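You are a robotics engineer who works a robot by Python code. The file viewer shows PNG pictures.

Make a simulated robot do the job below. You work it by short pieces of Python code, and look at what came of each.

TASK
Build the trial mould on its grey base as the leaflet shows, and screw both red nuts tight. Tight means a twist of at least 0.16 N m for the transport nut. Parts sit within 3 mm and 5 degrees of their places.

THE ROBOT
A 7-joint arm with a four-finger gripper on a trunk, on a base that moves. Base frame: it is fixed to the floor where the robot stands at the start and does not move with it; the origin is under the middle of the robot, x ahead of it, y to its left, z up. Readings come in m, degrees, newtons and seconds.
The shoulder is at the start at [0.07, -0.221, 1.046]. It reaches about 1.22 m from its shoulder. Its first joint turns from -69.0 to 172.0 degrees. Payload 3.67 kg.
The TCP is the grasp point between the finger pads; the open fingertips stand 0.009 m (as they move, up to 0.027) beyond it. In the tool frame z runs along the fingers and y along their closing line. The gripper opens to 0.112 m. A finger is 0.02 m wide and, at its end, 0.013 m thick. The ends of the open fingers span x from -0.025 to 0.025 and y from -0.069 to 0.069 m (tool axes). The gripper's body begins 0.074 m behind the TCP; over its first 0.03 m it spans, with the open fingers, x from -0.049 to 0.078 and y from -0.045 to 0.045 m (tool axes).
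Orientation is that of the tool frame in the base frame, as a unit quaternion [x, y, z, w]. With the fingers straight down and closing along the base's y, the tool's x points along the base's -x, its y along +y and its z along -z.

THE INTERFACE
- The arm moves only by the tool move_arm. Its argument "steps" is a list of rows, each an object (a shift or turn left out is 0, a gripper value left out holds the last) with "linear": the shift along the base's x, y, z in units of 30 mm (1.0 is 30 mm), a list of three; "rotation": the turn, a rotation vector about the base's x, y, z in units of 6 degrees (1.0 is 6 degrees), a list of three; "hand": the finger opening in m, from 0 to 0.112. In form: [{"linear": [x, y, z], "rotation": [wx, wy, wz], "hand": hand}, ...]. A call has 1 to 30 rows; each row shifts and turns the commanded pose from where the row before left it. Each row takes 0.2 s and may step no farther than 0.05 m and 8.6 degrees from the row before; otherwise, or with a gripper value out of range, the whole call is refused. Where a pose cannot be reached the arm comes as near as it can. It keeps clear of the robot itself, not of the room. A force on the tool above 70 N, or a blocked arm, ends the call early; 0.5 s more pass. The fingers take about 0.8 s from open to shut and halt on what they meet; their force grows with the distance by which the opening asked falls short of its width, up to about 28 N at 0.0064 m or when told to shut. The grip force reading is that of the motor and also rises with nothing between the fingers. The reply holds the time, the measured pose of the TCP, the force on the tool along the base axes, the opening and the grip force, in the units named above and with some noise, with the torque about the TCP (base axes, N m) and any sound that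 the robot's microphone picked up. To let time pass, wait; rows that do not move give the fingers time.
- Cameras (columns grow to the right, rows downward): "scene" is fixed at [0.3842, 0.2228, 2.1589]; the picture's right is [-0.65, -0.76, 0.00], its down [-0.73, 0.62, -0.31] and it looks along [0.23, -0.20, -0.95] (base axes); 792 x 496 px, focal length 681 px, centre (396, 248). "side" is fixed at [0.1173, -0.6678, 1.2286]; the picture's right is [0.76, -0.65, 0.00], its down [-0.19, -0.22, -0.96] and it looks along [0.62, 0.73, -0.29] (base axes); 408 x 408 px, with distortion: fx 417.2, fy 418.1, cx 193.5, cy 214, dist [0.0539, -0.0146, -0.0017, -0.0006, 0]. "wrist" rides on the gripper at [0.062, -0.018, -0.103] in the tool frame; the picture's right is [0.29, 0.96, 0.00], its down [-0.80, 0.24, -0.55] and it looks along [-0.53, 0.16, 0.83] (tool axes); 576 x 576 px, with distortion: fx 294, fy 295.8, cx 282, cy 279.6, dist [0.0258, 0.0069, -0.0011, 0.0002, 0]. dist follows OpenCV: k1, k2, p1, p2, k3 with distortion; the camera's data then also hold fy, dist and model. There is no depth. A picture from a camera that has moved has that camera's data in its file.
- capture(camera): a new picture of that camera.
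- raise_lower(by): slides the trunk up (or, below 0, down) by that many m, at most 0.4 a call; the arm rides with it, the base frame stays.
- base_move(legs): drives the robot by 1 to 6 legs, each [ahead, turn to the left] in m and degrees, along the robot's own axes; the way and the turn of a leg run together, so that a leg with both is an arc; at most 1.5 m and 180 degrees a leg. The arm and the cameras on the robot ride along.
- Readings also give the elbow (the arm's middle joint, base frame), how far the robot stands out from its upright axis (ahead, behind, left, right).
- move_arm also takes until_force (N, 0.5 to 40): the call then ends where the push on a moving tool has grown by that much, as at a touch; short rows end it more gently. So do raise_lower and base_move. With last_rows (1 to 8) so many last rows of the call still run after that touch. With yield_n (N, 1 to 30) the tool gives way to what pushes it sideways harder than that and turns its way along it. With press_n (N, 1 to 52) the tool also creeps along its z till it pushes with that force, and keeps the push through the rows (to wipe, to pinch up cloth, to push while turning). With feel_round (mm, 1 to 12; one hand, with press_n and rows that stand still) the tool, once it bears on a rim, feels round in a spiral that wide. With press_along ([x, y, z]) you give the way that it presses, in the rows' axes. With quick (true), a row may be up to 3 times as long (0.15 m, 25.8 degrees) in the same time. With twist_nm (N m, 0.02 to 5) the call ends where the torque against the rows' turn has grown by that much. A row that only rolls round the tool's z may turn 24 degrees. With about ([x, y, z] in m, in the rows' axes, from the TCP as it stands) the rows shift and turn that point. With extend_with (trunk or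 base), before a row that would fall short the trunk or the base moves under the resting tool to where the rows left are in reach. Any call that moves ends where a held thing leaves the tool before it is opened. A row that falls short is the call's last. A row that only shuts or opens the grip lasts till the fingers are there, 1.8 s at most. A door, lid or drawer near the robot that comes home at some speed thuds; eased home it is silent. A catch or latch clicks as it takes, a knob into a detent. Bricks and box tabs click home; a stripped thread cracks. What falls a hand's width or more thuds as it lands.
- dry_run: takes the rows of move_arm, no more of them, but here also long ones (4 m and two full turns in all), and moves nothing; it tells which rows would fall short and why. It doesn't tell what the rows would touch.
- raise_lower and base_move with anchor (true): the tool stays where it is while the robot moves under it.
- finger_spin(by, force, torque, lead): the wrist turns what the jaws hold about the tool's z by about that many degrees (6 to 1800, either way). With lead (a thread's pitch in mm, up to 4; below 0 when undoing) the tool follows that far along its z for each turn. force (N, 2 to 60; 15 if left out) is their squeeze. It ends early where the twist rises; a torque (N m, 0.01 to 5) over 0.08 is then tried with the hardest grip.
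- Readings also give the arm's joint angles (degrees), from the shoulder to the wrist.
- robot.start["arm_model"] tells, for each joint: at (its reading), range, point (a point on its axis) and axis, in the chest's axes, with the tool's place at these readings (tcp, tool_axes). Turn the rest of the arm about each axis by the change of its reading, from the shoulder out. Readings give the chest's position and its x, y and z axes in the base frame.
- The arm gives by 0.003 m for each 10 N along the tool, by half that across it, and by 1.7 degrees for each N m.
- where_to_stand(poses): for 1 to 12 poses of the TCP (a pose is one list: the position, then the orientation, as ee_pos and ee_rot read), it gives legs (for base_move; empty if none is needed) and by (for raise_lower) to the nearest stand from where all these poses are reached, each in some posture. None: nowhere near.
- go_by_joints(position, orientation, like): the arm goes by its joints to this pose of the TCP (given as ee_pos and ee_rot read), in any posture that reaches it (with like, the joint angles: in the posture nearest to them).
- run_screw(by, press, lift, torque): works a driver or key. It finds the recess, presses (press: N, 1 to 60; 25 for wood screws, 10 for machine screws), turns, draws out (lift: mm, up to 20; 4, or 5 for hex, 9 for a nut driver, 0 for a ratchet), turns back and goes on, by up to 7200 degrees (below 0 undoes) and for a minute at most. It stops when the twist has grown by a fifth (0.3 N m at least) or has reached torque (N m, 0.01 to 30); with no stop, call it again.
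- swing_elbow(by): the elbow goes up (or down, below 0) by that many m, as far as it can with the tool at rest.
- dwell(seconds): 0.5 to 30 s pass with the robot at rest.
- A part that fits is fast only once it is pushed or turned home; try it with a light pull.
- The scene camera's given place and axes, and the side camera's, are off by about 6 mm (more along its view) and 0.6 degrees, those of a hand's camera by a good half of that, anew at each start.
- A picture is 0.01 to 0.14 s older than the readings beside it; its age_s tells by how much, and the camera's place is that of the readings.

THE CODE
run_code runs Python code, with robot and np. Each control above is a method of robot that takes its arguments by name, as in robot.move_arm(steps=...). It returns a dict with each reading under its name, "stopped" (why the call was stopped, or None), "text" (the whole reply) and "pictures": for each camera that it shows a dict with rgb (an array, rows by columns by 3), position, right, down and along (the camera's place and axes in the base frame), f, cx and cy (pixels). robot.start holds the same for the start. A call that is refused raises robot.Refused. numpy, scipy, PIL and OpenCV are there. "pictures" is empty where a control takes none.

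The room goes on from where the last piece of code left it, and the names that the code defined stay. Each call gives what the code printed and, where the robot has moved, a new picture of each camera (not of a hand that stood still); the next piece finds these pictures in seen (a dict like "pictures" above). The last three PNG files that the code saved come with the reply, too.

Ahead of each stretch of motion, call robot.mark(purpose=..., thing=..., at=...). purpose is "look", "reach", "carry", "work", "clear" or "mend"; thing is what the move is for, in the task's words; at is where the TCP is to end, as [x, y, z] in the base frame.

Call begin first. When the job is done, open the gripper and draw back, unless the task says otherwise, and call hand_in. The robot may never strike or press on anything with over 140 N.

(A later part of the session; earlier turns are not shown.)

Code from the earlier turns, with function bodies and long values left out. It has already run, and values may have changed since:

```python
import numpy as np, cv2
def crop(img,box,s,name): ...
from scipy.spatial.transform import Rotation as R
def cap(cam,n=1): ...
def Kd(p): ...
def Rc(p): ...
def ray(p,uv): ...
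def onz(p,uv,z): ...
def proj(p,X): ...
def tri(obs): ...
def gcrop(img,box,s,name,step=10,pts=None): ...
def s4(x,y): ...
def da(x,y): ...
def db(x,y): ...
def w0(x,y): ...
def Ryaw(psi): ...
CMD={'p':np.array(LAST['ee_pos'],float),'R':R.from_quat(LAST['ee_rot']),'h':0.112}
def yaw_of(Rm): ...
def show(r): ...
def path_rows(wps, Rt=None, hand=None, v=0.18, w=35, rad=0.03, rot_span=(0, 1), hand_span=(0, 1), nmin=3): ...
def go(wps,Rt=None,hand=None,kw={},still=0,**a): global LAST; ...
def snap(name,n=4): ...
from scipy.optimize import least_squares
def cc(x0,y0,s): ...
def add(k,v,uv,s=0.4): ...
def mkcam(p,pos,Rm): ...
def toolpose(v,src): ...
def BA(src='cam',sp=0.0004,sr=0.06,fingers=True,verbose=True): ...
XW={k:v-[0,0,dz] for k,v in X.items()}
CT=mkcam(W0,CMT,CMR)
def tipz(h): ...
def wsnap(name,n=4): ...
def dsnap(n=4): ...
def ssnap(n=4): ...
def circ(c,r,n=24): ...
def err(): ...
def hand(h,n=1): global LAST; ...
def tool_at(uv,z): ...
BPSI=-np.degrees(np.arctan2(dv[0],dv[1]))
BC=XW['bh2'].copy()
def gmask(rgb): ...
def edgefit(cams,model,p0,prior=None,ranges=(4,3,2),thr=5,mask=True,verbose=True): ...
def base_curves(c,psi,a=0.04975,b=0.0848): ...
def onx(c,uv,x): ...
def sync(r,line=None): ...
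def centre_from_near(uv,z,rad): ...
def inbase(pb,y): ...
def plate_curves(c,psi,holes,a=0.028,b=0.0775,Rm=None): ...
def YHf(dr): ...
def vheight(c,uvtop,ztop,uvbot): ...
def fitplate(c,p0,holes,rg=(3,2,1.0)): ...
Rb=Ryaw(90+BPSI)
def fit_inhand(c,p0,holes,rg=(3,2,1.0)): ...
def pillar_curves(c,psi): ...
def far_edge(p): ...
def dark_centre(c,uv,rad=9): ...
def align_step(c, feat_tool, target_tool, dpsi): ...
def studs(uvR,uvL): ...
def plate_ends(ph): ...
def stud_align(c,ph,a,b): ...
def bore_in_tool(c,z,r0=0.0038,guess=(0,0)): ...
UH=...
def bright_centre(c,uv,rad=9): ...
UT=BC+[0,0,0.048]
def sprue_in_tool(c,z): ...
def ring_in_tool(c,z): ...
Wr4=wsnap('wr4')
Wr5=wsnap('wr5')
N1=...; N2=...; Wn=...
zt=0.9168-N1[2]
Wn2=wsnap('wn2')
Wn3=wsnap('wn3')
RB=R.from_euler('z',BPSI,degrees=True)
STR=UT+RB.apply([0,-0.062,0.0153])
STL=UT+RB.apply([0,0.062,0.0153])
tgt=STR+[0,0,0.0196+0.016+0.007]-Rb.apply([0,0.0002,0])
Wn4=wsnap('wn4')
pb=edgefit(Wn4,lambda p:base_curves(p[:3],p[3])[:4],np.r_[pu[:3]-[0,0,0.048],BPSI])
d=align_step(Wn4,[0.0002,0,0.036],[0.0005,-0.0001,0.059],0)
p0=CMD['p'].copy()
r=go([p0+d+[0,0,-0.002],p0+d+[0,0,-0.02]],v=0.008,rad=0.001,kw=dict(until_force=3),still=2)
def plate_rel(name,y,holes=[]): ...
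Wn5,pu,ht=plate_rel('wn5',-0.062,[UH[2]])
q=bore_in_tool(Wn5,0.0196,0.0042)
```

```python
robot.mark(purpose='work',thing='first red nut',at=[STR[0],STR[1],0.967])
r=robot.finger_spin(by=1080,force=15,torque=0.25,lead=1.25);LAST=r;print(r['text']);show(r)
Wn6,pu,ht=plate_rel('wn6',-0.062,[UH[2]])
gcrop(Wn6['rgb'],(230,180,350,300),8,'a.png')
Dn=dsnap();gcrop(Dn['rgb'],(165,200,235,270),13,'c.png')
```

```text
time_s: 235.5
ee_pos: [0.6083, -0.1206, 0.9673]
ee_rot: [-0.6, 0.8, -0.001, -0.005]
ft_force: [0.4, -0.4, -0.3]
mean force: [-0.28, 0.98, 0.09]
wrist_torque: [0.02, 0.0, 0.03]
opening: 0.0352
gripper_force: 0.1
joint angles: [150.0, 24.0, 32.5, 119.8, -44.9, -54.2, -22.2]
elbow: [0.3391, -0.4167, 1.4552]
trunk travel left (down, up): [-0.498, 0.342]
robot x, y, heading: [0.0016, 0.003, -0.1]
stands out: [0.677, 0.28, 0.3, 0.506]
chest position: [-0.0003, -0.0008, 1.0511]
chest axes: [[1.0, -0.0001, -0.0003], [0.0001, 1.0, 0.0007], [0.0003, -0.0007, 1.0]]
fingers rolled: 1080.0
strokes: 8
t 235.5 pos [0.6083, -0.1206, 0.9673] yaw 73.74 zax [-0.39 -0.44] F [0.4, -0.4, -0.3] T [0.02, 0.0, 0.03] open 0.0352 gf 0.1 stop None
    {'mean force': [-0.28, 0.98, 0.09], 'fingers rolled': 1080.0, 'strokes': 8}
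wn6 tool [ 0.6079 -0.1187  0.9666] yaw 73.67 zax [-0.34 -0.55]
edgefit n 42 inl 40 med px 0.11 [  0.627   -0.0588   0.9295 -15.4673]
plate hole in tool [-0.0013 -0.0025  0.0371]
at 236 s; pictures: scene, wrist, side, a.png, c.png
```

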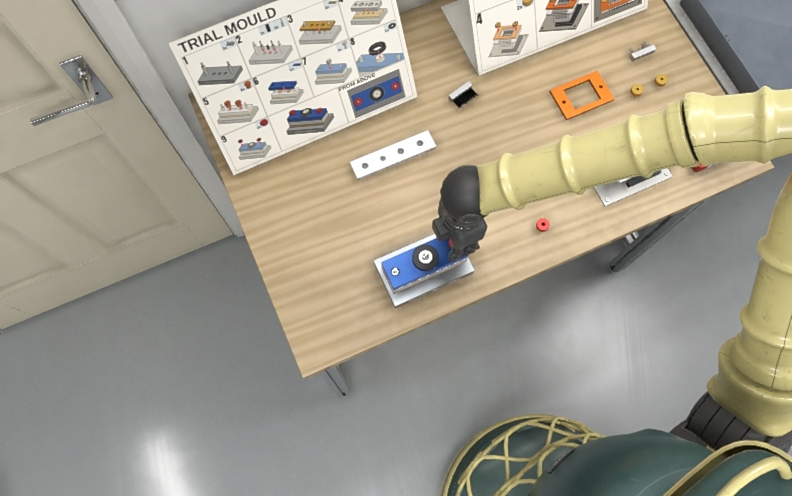

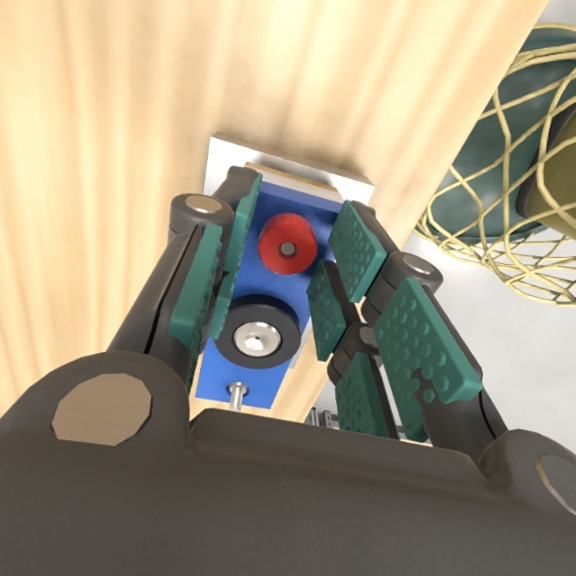

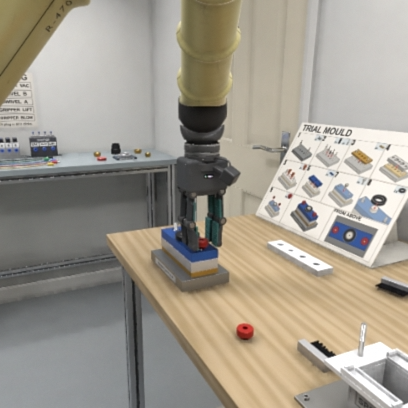

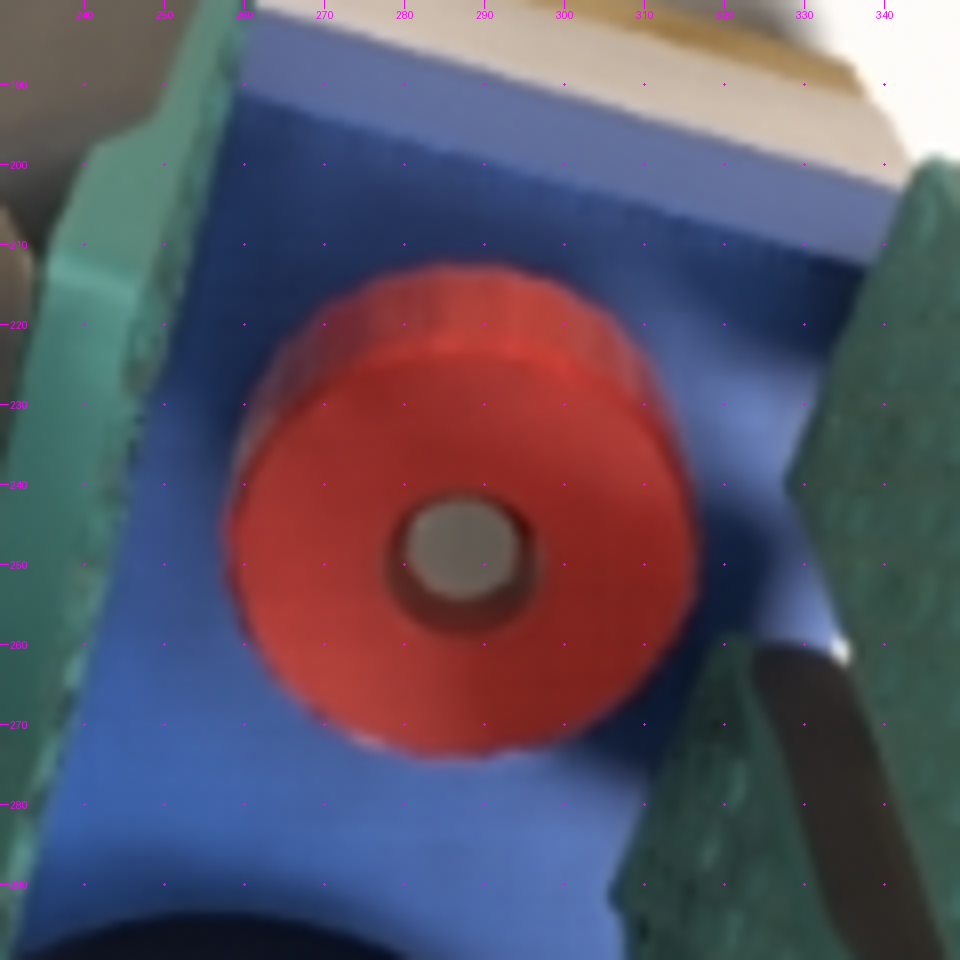

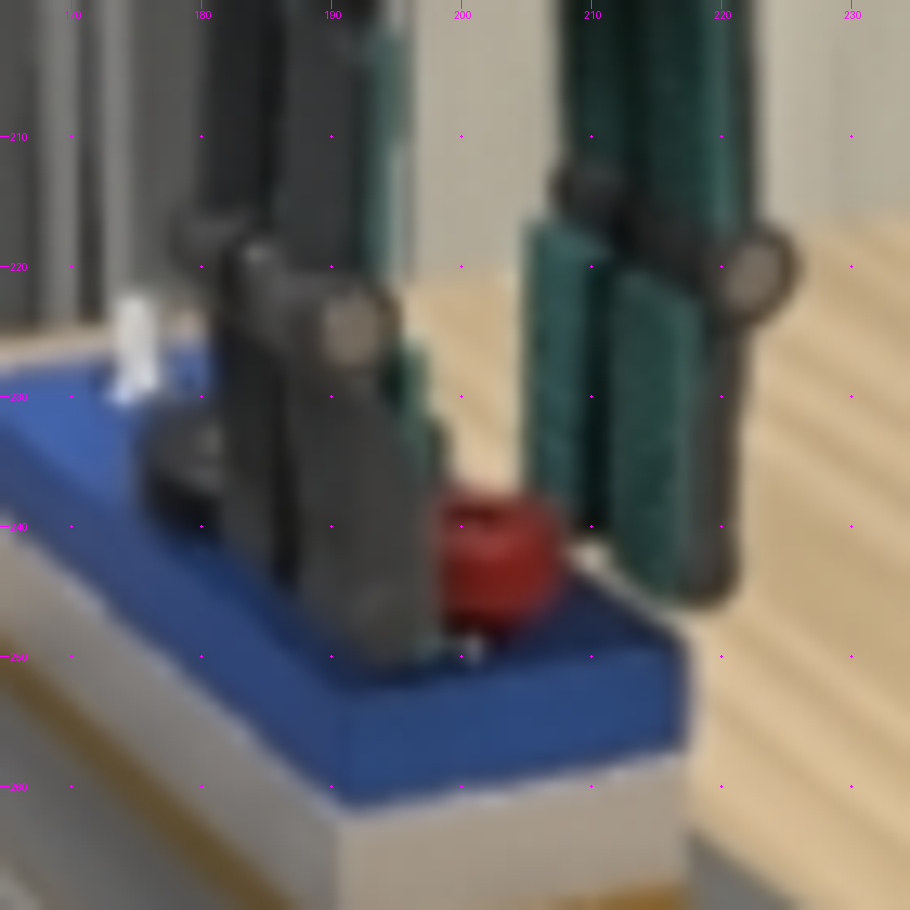

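```python
def nut_fit(c,z0,dz0):
    ct=dict(CT,rgb=c['rgb'])
    def m(p):
        o=circ([p[0],p[1],p[2]+0.0005],0.0126,48);ob=circ([p[0],p[1],p[2]+p[4]],0.0126,48)
        return [o[10:36],ob[np.r_[38:48,0:7]],circ([p[0],p[1],p[2]],0.0042,30),circ([p[0],p[1],p[2]+p[3]],0.003,30)[5:24]]
    p=edgefit(ct,m,[0,0,z0,dz0,0.0115],ranges=(3,2,1.5,1),mask=False,thr=3);return p,proj(ct,np.vstack(m(p)))
f=cc(230,180,8)
for nm_,ub,us,z in (('before',(457,532),(457,484),0.0196),('now',(463,564),(463,548),0.0175)):
    B=tool_at(f(*ub),z);s=least_squares(lambda h:proj(CT,B+[0,0,h[0]])[0]-f(*us),[0.003]);print(nm_,B,s.x)
p,M=nut_fit(Wn6,0.0172,0.002)
gcrop(Wn6['rgb'],(230,180,350,300),8,'a.png',pts=M)
pb=edgefit(Wn6,lambda p:base_curves(p[:3],p[3])[:4],np.r_[BC,BPSI],ranges=(6,4,2,1));print('by base',Wn6['Rt'].inv().apply(inbase(pb,-0.062)+[0,0,0.048]-Wn6['t']))
Sn3=ssnap(6)
gcrop(Sn3['rgb'],(360,215,500,315),8,'b.png',step=50,pts=proj(Sn3,[XW[k] for k in ['bFL','bFR','bNR','bNL']]))
gcrop(Dn['rgb'],(180,225,225,265),22,'c.png',pts=proj(Dn,[STR+[0,0,z] for z in (-0.0153,0,0.002,0.004,0.006)]))
```

```text
before [ 0.00043508 -0.00017582  0.0196    ] [0.00581102]
now [-0.00026825  0.00035182  0.0175    ] [0.00182588]
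edgefit n 88 inl 83 med px 0.11 [-0.0014  0.0007  0.0191  0.0022  0.0121]
edgefit n 41 inl 39 med px 0.15 [  0.624   -0.0582   0.8817 -15.515 ]
by base [-0.0009914   0.00056159  0.03683533]
at 236 s; pictures: a.png, b.png, c.png
```

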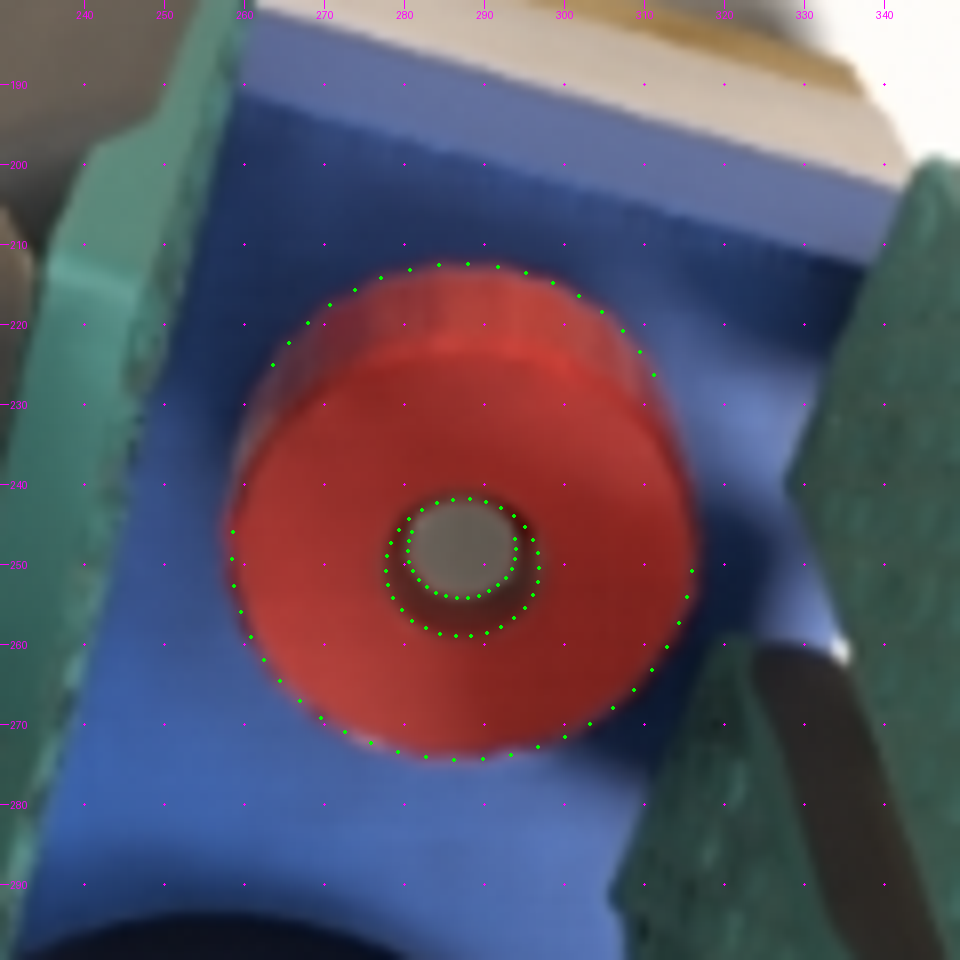

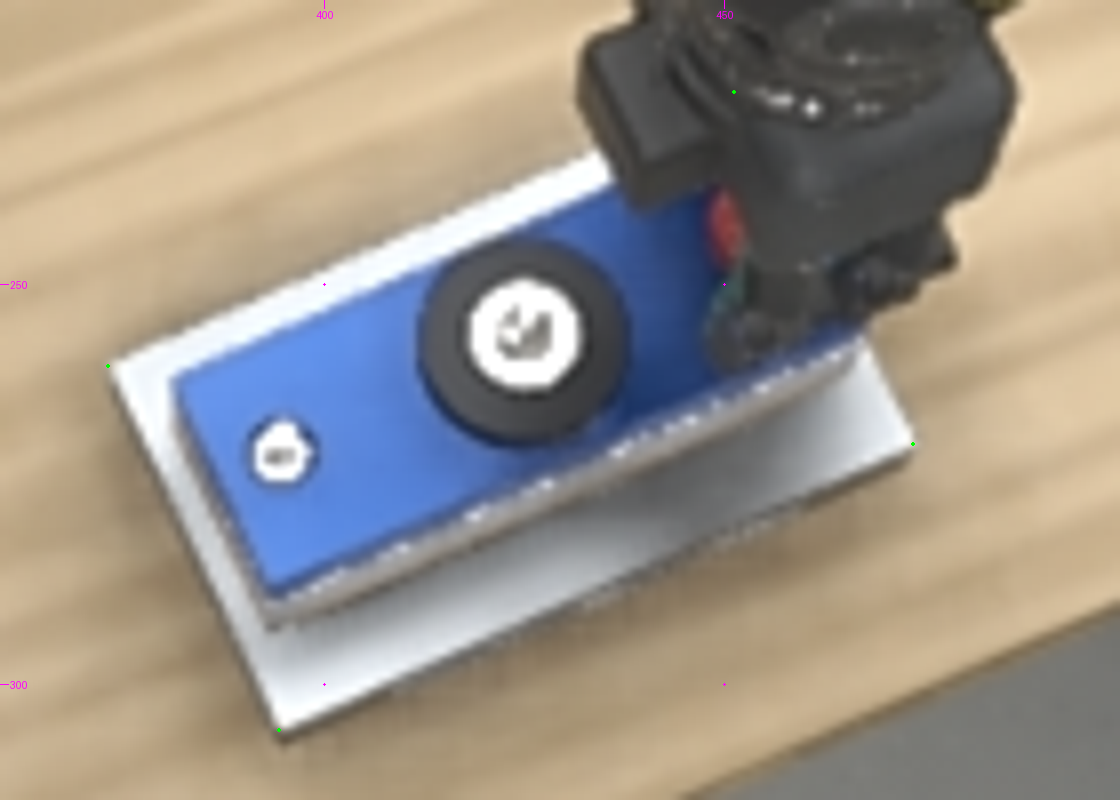

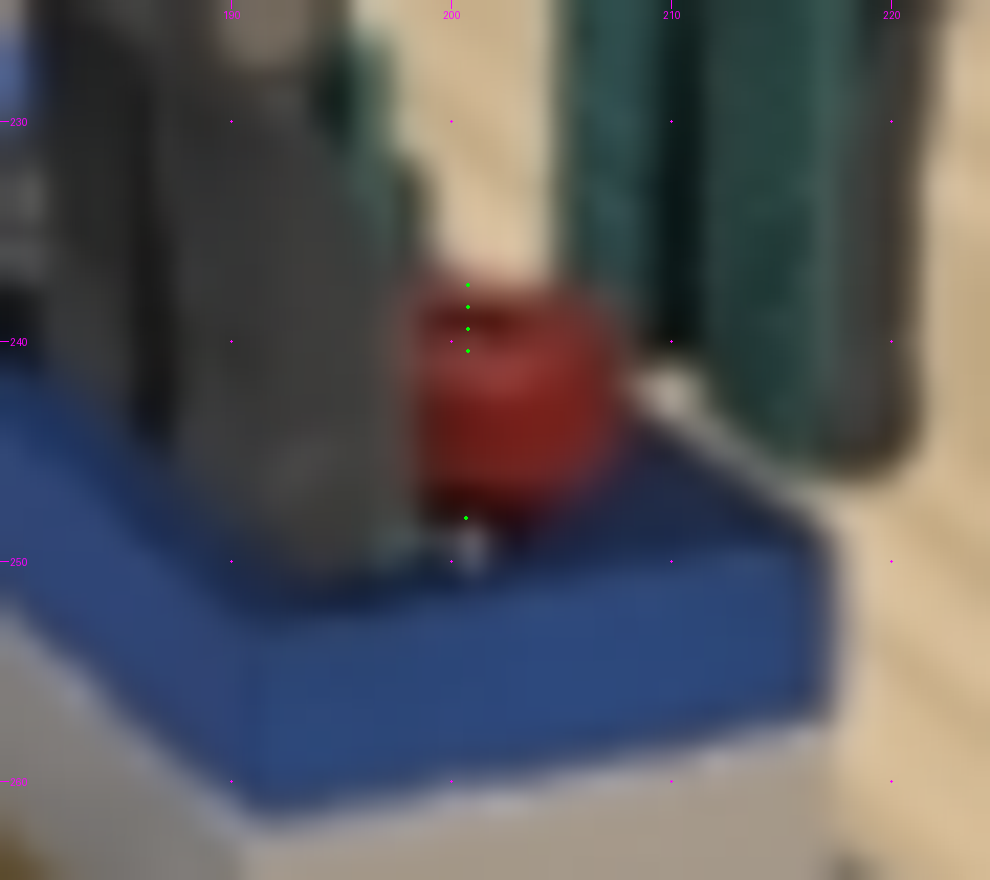

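```python
CMD['R']=Wn6['Rt'];CMD['p']=STR-[0,0,0.0153]-Wn6['Rt'].apply([-0.0011,0.0006,0.0368]);CMD['h']=0.0352
r=go([STR+[0,0,-0.0153+0.0391]],Ryaw(74.0),v=0.01,still=2)
Wn7=wsnap('wn7');p,M=nut_fit(Wn7,0.0214,0.002)
assert np.linalg.norm(p[:2])<0.002
r=robot.finger_spin(by=900,force=15,torque=0.25,lead=0.6);LAST=r;print(r['text']);show(r)
Wn8=wsnap('wn8');p,M=nut_fit(Wn8,0.0214,0.0005)
gcrop(Wn8['rgb'],(230,180,350,300),8,'a.png',pts=M)
Dn=dsnap();gcrop(Dn['rgb'],(165,200,235,270),13,'c.png',pts=proj(Dn,[STR+[0,0,z] for z in (-0.0153,0,0.002,0.004,0.006)]))
```

```text
t 236.6 pos [0.6072, -0.119, 0.9699] yaw 74.15 zax [-0.02 -0.16] F [0.6, -0.3, -0.7] T [-0.01, 0.0, -0.01] open 0.0352 gf 0.1 stop None
    {'mean force': [-0.27, 0.01, 0.12], "joints allow a turn about the tool's z of": [180.0, -170.0]}
wn7 tool [ 0.6068 -0.1186  0.9684] yaw 74.20 zax [ 0.03 -0.24]
edgefit n 90 inl 81 med px 0.14 [ 0.0004 -0.0005  0.0209  0.0021  0.0115]
time_s: 263.7
ee_pos: [0.6084, -0.1203, 0.967]
ee_rot: [0.028, 1.0, 0.001, -0.007]
ft_force: [0.0, 0.0, -0.1]
mean force: [-0.16, 0.05, -0.02]
wrist_torque: [0.01, -0.02, -0.02]
opening: 0.0352
gripper_force: 0.0
joint angles: [157.3, 9.5, 19.2, 119.6, -22.3, -44.3, 34.5]
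elbow: [0.2978, -0.2963, 1.5133]
trunk travel left (down, up): [-0.499, 0.341]
robot x, y, heading: [0.0016, 0.0029, -0.1]
stands out: [0.681, 0.28, 0.3, 0.373]
chest position: [-0.0004, -0.0005, 1.0516]
chest axes: [[1.0, 0.0, -0.0002], [0.0, 1.0, 0.0004], [0.0002, -0.0004, 1.0]]
fingers rolled: 496.0
strokes: 5
stopped: the twist at the wrist rose to the torque asked for
t 263.7 pos [0.6084, -0.1203, 0.967] yaw -3.21 zax [-0.8   0.14] F [0.0, 0.0, -0.1] T [0.01, -0.02, -0.02] open 0.0352 gf 0.0 stop the twist at the wrist rose to the torque asked for
    {'mean force': [-0.16, 0.05, -0.02], 'fingers rolled': 496.0, 'strokes': 5}
wn8 tool [ 0.6068 -0.1207  0.9677] yaw -3.22 zax [-0.69  0.2 ]
edgefit n 81 inl 75 med px 0.15 [0.0005 0.0002 0.0198 0.0003 0.0108]
at 264 s; pictures: scene, wrist, side, a.png, c.png
```

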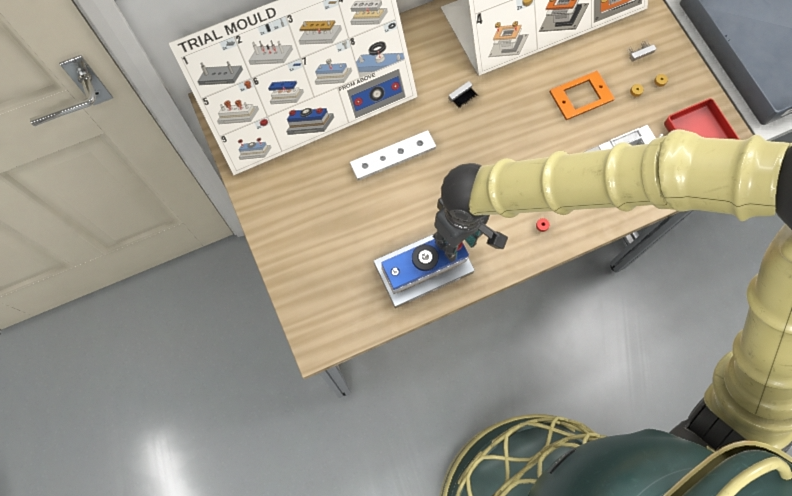

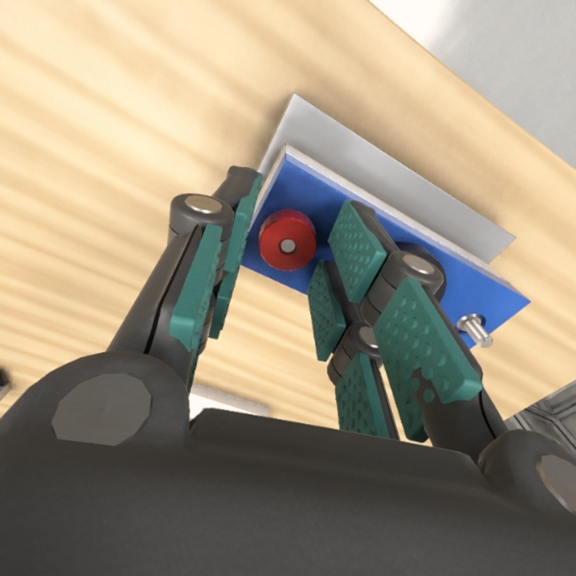

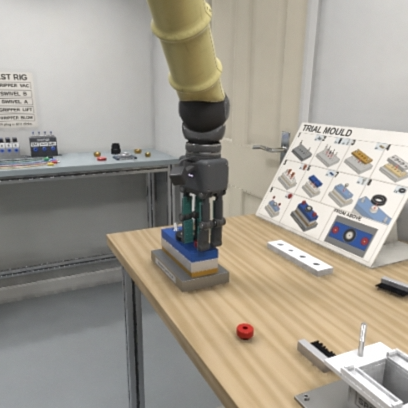

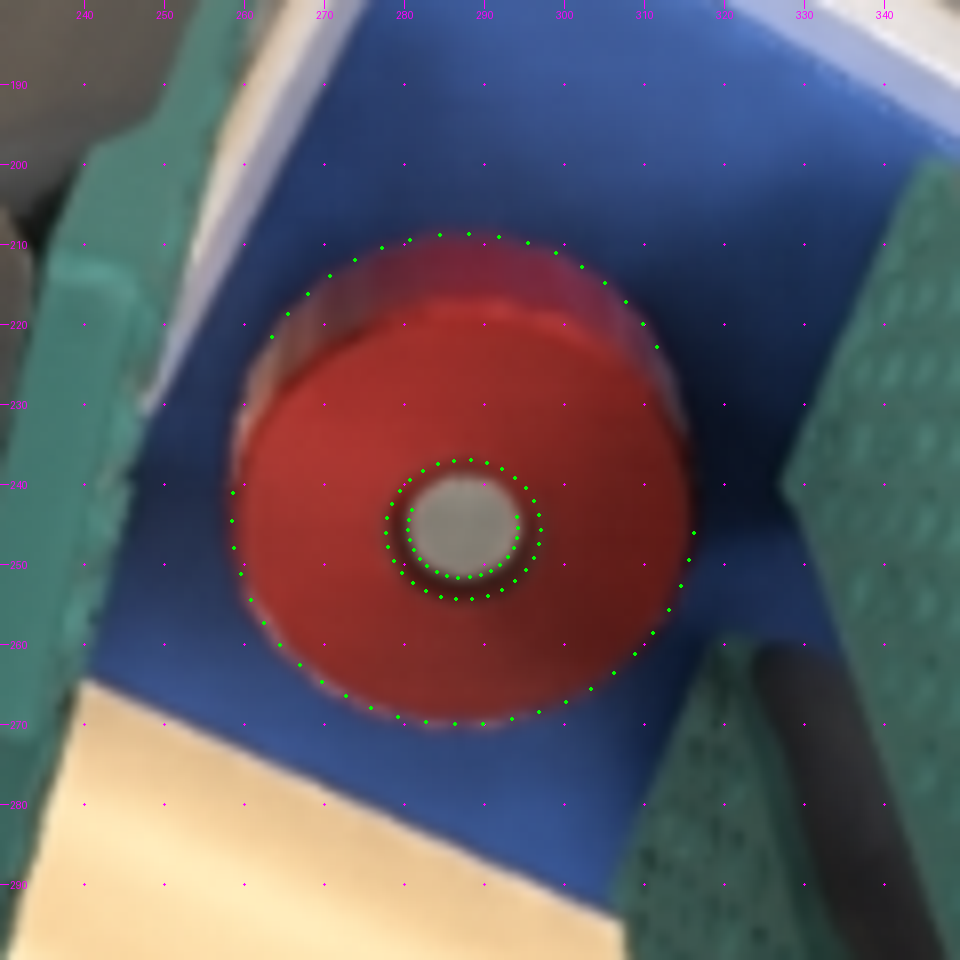

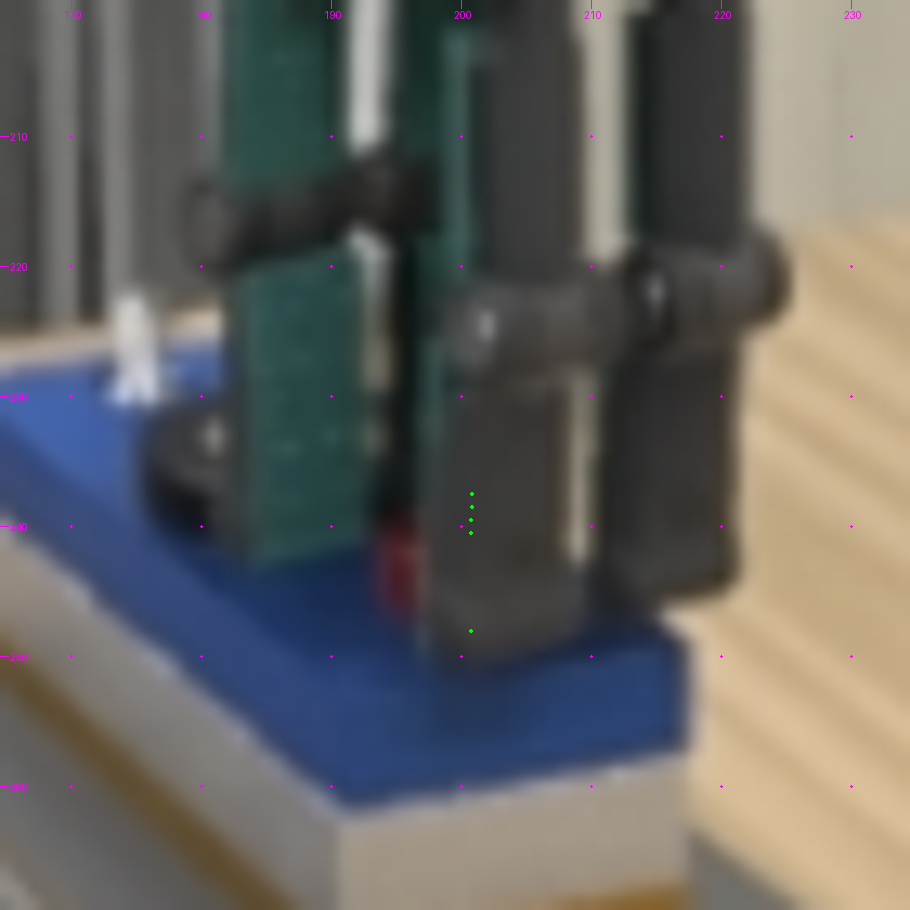

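```python
CMD['R']=Wn8['Rt'];CMD['p']=STR+[0,0,0.0007]-Wn8['Rt'].apply([0,0.0002,0.0205]);CMD['h']=0.0352
r=hand(0.0,2)
zax=Wn8['Rt'].as_matrix()[:,2]
r=robot.move_arm(steps=[{'rotation':(zax*0.3/6).tolist()}]*25,twist_nm=0.2);LAST=r;show(r)
T=[r['wrist_torque'][2]]
r=robot.dwell(seconds=0.5);LAST=r;show(r);print(r['text'])
```

```text
t 264.5 pos [0.6081, -0.12, 0.9668] yaw -3.21 zax [-0.68  0.25] F [1.8, -0.6, -0.4] T [0.08, -0.05, -0.01] open 0.0231 gf 27.9 stop None
    {'mean force': [0.85, -0.39, -0.02], "joints allow a turn about the tool's z of": [110.0, -240.0]}
t 265.8 pos [0.6081, -0.12, 0.9668] yaw -3.55 zax [-0.68  0.25] F [-0.7, 0.1, 0.7] T [-0.08, -0.03, -0.05] open 0.0231 gf 28.0 stop stopped in row 3: the torque grew by the amount asked; the commanded pose is now the measured one
    {"joints allow a turn about the tool's z of": [110.0, -240.0], 'stopped in row 3': 'the torque grew by the amount asked; the commanded pose is now the measured one'}
t 266.3 pos [0.6081, -0.12, 0.9668] yaw -3.67 zax [-0.79  0.48] F [-0.4, 0.4, 0.6] T [-0.02, 0.05, 0.0] open 0.0231 gf 27.6 stop None
    {'mean force': [-0.81, 1.19, 0.53]}
time_s: 266.3
ee_pos: [0.6081, -0.12, 0.9668]
ee_rot: [0.032, 0.999, 0.004, -0.007]
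ft_force: [-0.4, 0.4, 0.6]
mean force: [-0.81, 1.19, 0.53]
wrist_torque: [-0.02, 0.05, 0.0]
opening: 0.0231
gripper_force: 27.6
joint angles: [157.3, 9.5, 19.2, 119.6, -22.1, -44.2, 34.6]
elbow: [0.2989, -0.296, 1.5114]
trunk travel left (down, up): [-0.499, 0.341]
robot x, y, heading: [0.0016, 0.003, -0.1]
stands out: [0.681, 0.28, 0.3, 0.373]
chest position: [0.0001, 0.0007, 1.0508]
chest axes: [[1.0, 0.0, -0.0001], [0.0, 1.0, 0.0002], [0.0001, -0.0002, 1.0]]
at 266 s; pictures: scene, wrist, side
```

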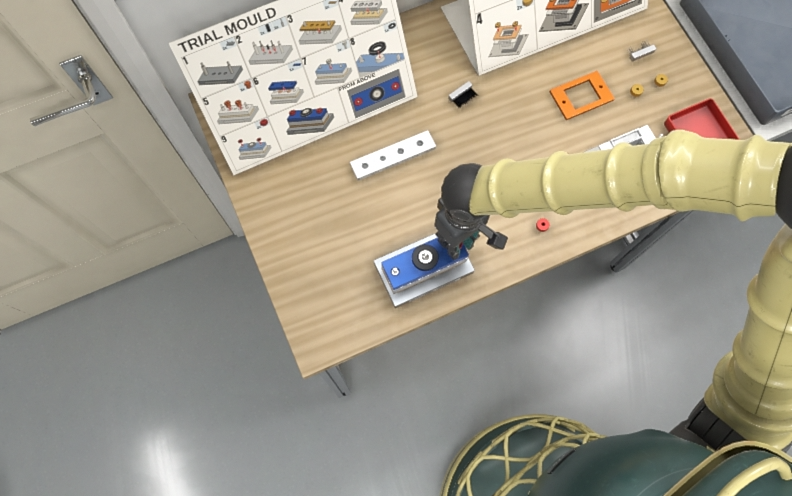

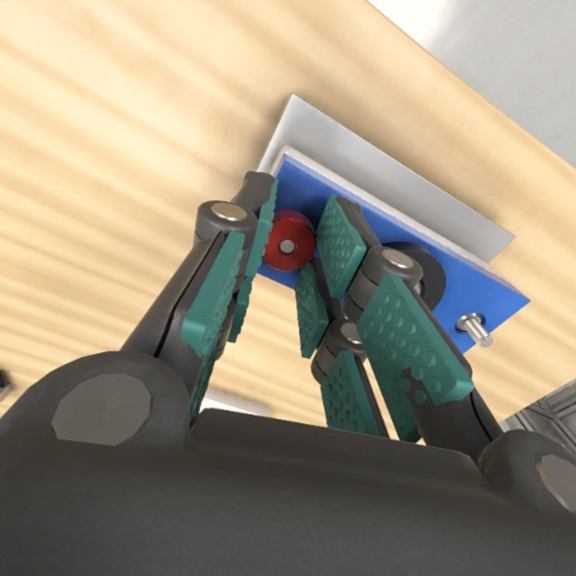

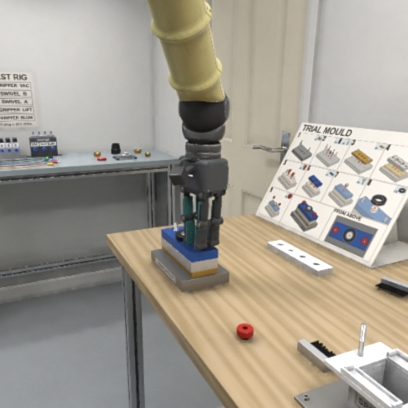

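```python
Wn9=wsnap('wn9');CMD['R']=Wn9['Rt']
robot.mark(purpose='clear',thing='first red nut',at=(CMD['p']+[0,0,0.025]).tolist())
hand(0.034)
tgt=np.array([N2[0],N2[1],0.917])
wp=[[CMD['p'][0],CMD['p'][1],1.0],[tgt[0],tgt[1],0.97],tgt]
kw=dict(rad=[0.016,0.05],rot_span=(0.12,0.9),hand_span=(0.2,0.6),v=0.12)
rows,_,_=path_rows(wp,Ryaw(35),0.04,**kw);t=robot.dry_run(steps=rows)['text'];print(t);assert 'every row' in t
robot.mark(purpose='reach',thing='second red nut',at=[tgt[0],tgt[1],0.895])
r=go(wp,Ryaw(35),0.04,still=4,**kw)
Wm=wsnap('wm1');p,M=None,None
zt=(Wm['t'][2]+r['ee_pos'][2]-0.0008)/2-N2[2]
q=bore_in_tool(Wm,zt,0.0042)
gcrop(Wm['rgb'],(230,170,350,280),8,'a.png',pts=proj(CT,np.r_[circ([q[0],q[1],zt],0.0126),circ([q[0],q[1],zt],0.0042,12)]))
Dn=dsnap();gcrop(Dn['rgb'],(155,210,225,280),14,'c.png')
```

```text
wn9 tool [ 0.6066 -0.1205  0.9676] yaw -3.50 zax [-0.66  0.34]
t 266.8 pos [0.6083, -0.1204, 0.9666] yaw -3.67 zax [-0.79  0.48] F [-0.4, -0.5, 0.5] T [0.04, -0.03, 0.02] open 0.034 gf 0.0 stop None
    {'mean force': [-0.62, 0.4, 0.44], "joints allow a turn about the tool's z of": [110.0, -240.0]}
every row is in reach
t 270.7 pos [0.5393, -0.3006, 0.9181] yaw 35.02 zax [ 0.14 -0.07] F [-0.2, 0.0, 0.0] T [-0.02, 0.01, 0.0] open 0.0399 gf 0.1 stop None
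    {'mean force': [-0.11, -0.18, -0.38], "joints allow a turn about the tool's z of": [210.0, -190.0]}
wm1 tool [ 0.5371 -0.3002  0.9168] yaw 35.08 zax [-0.02 -0.13]
edgefit n 30 inl 30 med px 0.01 [-0.      0.0013  0.0042]
at 271 s; pictures: scene, wrist, side, a.png, c.png
```

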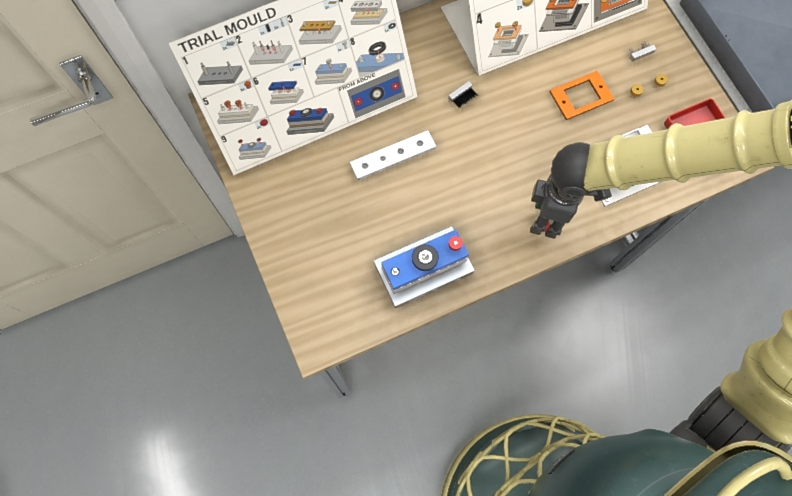

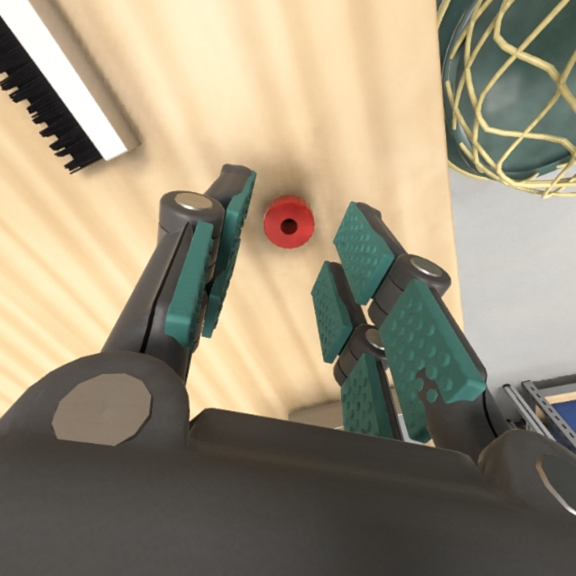

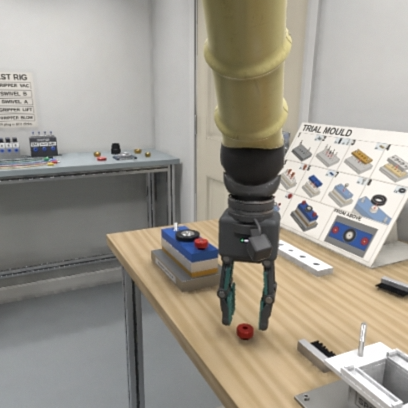

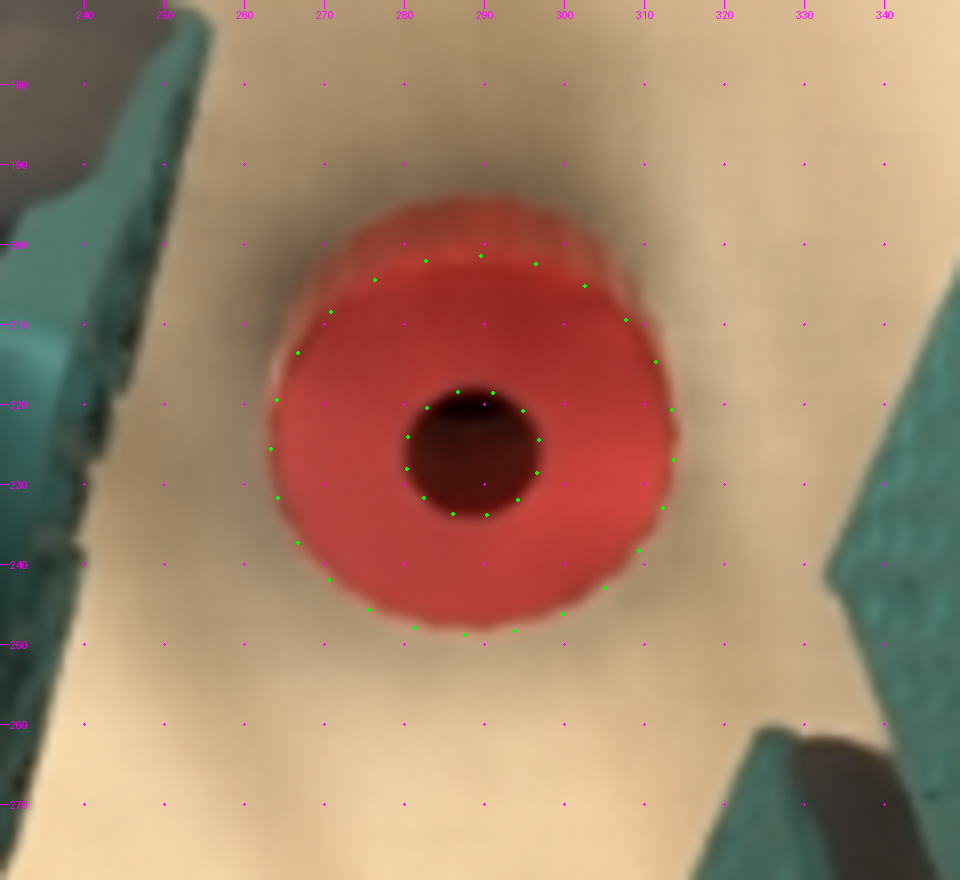

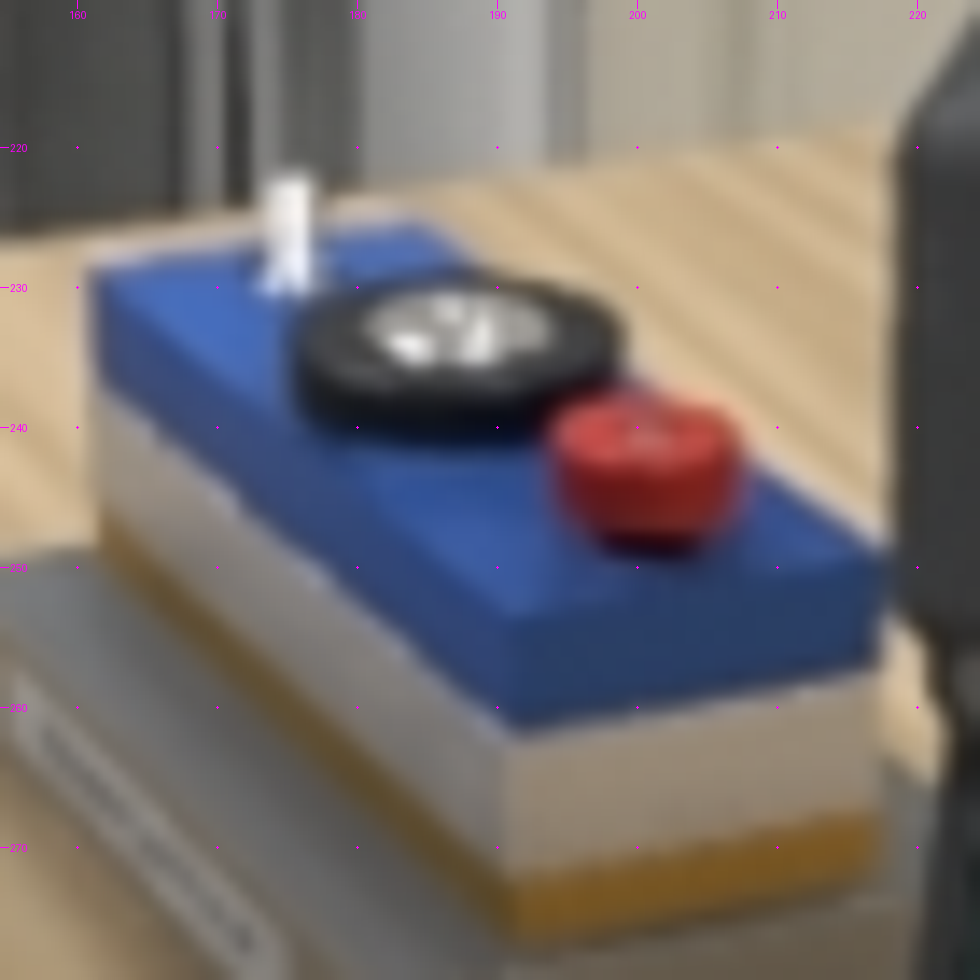

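```python
CMD['p']=N2-Wm['Rt'].apply([q[0],q[1],zt])
tgt=N2+[0,0,0.0205]
r=go([tgt+[0,0,0.012],tgt],hand=0.036,hand_span=(0,0.5),v=0.03,rad=0.005,still=3)
Wm2=wsnap('wm2');q=bore_in_tool(Wm2,0.0205,0.0042)
assert np.linalg.norm(q[:2])<0.002
r=hand(0.015)
Wm3=wsnap('wm3');q=bore_in_tool(Wm3,0.0205,0.0042)
assert 0.02<r['opening']<0.027
tgt=STL+[0,0,0.0205+0.016+0.007]-Rb.apply([0,0.0002,0])
robot.mark(purpose='carry',thing='second red nut',at=(tgt-[0,0,0.015]).tolist())
r=go([[CMD['p'][0],CMD['p'][1],1.01],[tgt[0],tgt[1],1.015],tgt],Rb,v=0.13,rad=[0.08,0.03],rot_span=(0.1,0.9),still=4)
Wm4=wsnap('wm4');q=bore_in_tool(Wm4,0.0205,0.0042)
pu=fitplate(Wm4,np.r_[UT,BPSI],[],rg=(7,4,2,1));ht=Wm4['Rt'].inv().apply(inbase(pu,0.062)-Wm4['t']);print('hole in tool',ht)
pb=edgefit(Wm4,lambda p:base_curves(p[:3],p[3])[:4],np.r_[pu[:3]-[0,0,0.048],BPSI]);print('by base',Wm4['Rt'].inv().apply(inbase(pb,0.062)+[0,0,0.048]-Wm4['t']))
gcrop(Wm4['rgb'],(190,20,420,300),4,'b.png',pts=proj(Wm4,np.vstack(plate_curves(pu[:3],pu[3],UH,0.0278,0.078)+[circ(pu[:3]+[0,0,0.012],0.0117)])))
Dn=dsnap();gcrop(Dn['rgb'],(145,185,215,255),13,'c.png')
```

```text
t 272.4 pos [0.5374, -0.2995, 0.8964] yaw 35.02 zax [ 0.14 -0.07] F [0.4, -0.6, 0.3] T [-0.01, -0.02, 0.0] open 0.0359 gf 0.0 stop None
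    {'mean force': [0.04, 0.16, -0.11], "joints allow a turn about the tool's z of": [220.0, -190.0]}
wm2 tool [ 0.5368 -0.2983  0.8959] yaw 34.95 zax [ 0.11 -0.01]
edgefit n 30 inl 30 med px 0.00 [-0.0002 -0.0003  0.0042]
t 273.0 pos [0.5376, -0.2999, 0.8962] yaw 35.02 zax [ 0.25 -0.04] F [-0.8, -0.4, 0.2] T [0.0, 0.01, -0.01] open 0.0231 gf 20.3 stop None
    {'mean force': [0.42, -0.26, 0.13], "joints allow a turn about the tool's z of": [220.0, -190.0]}
wm3 tool [ 0.5369 -0.2987  0.8957] yaw 34.95 zax [0.11 0.02]
edgefit n 30 inl 30 med px 0.10 [-0.0001 -0.      0.0042]
t 278.1 pos [0.6399, 0.0011, 0.9894] yaw 74.47 zax [ 0.05 -0.25] F [0.3, 0.1, 0.1] T [-0.01, 0.01, 0.0] open 0.0229 gf 27.0 stop None
    {'mean force': [0.16, 0.3, -0.37], "joints allow a turn about the tool's z of": [140.0, -170.0]}
wm4 tool [6.396e-01 8.000e-04 9.888e-01] yaw 74.54 zax [ 0.04 -0.17]
edgefit n 29 inl 28 med px 0.07 [ 0.     -0.      0.0042]
edgefit n 40 inl 37 med px 0.09 [  0.6242  -0.0604   0.9303 -15.4935]
hole in tool [ 0.00089953 -0.00147611  0.05853253]
edgefit n 38 inl 36 med px 0.10 [  0.6244  -0.0586   0.8812 -15.2675]
by base [-0.00093029 -0.00089374  0.05956011]
at 278 s; pictures: scene, wrist, side, b.png, c.png
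```

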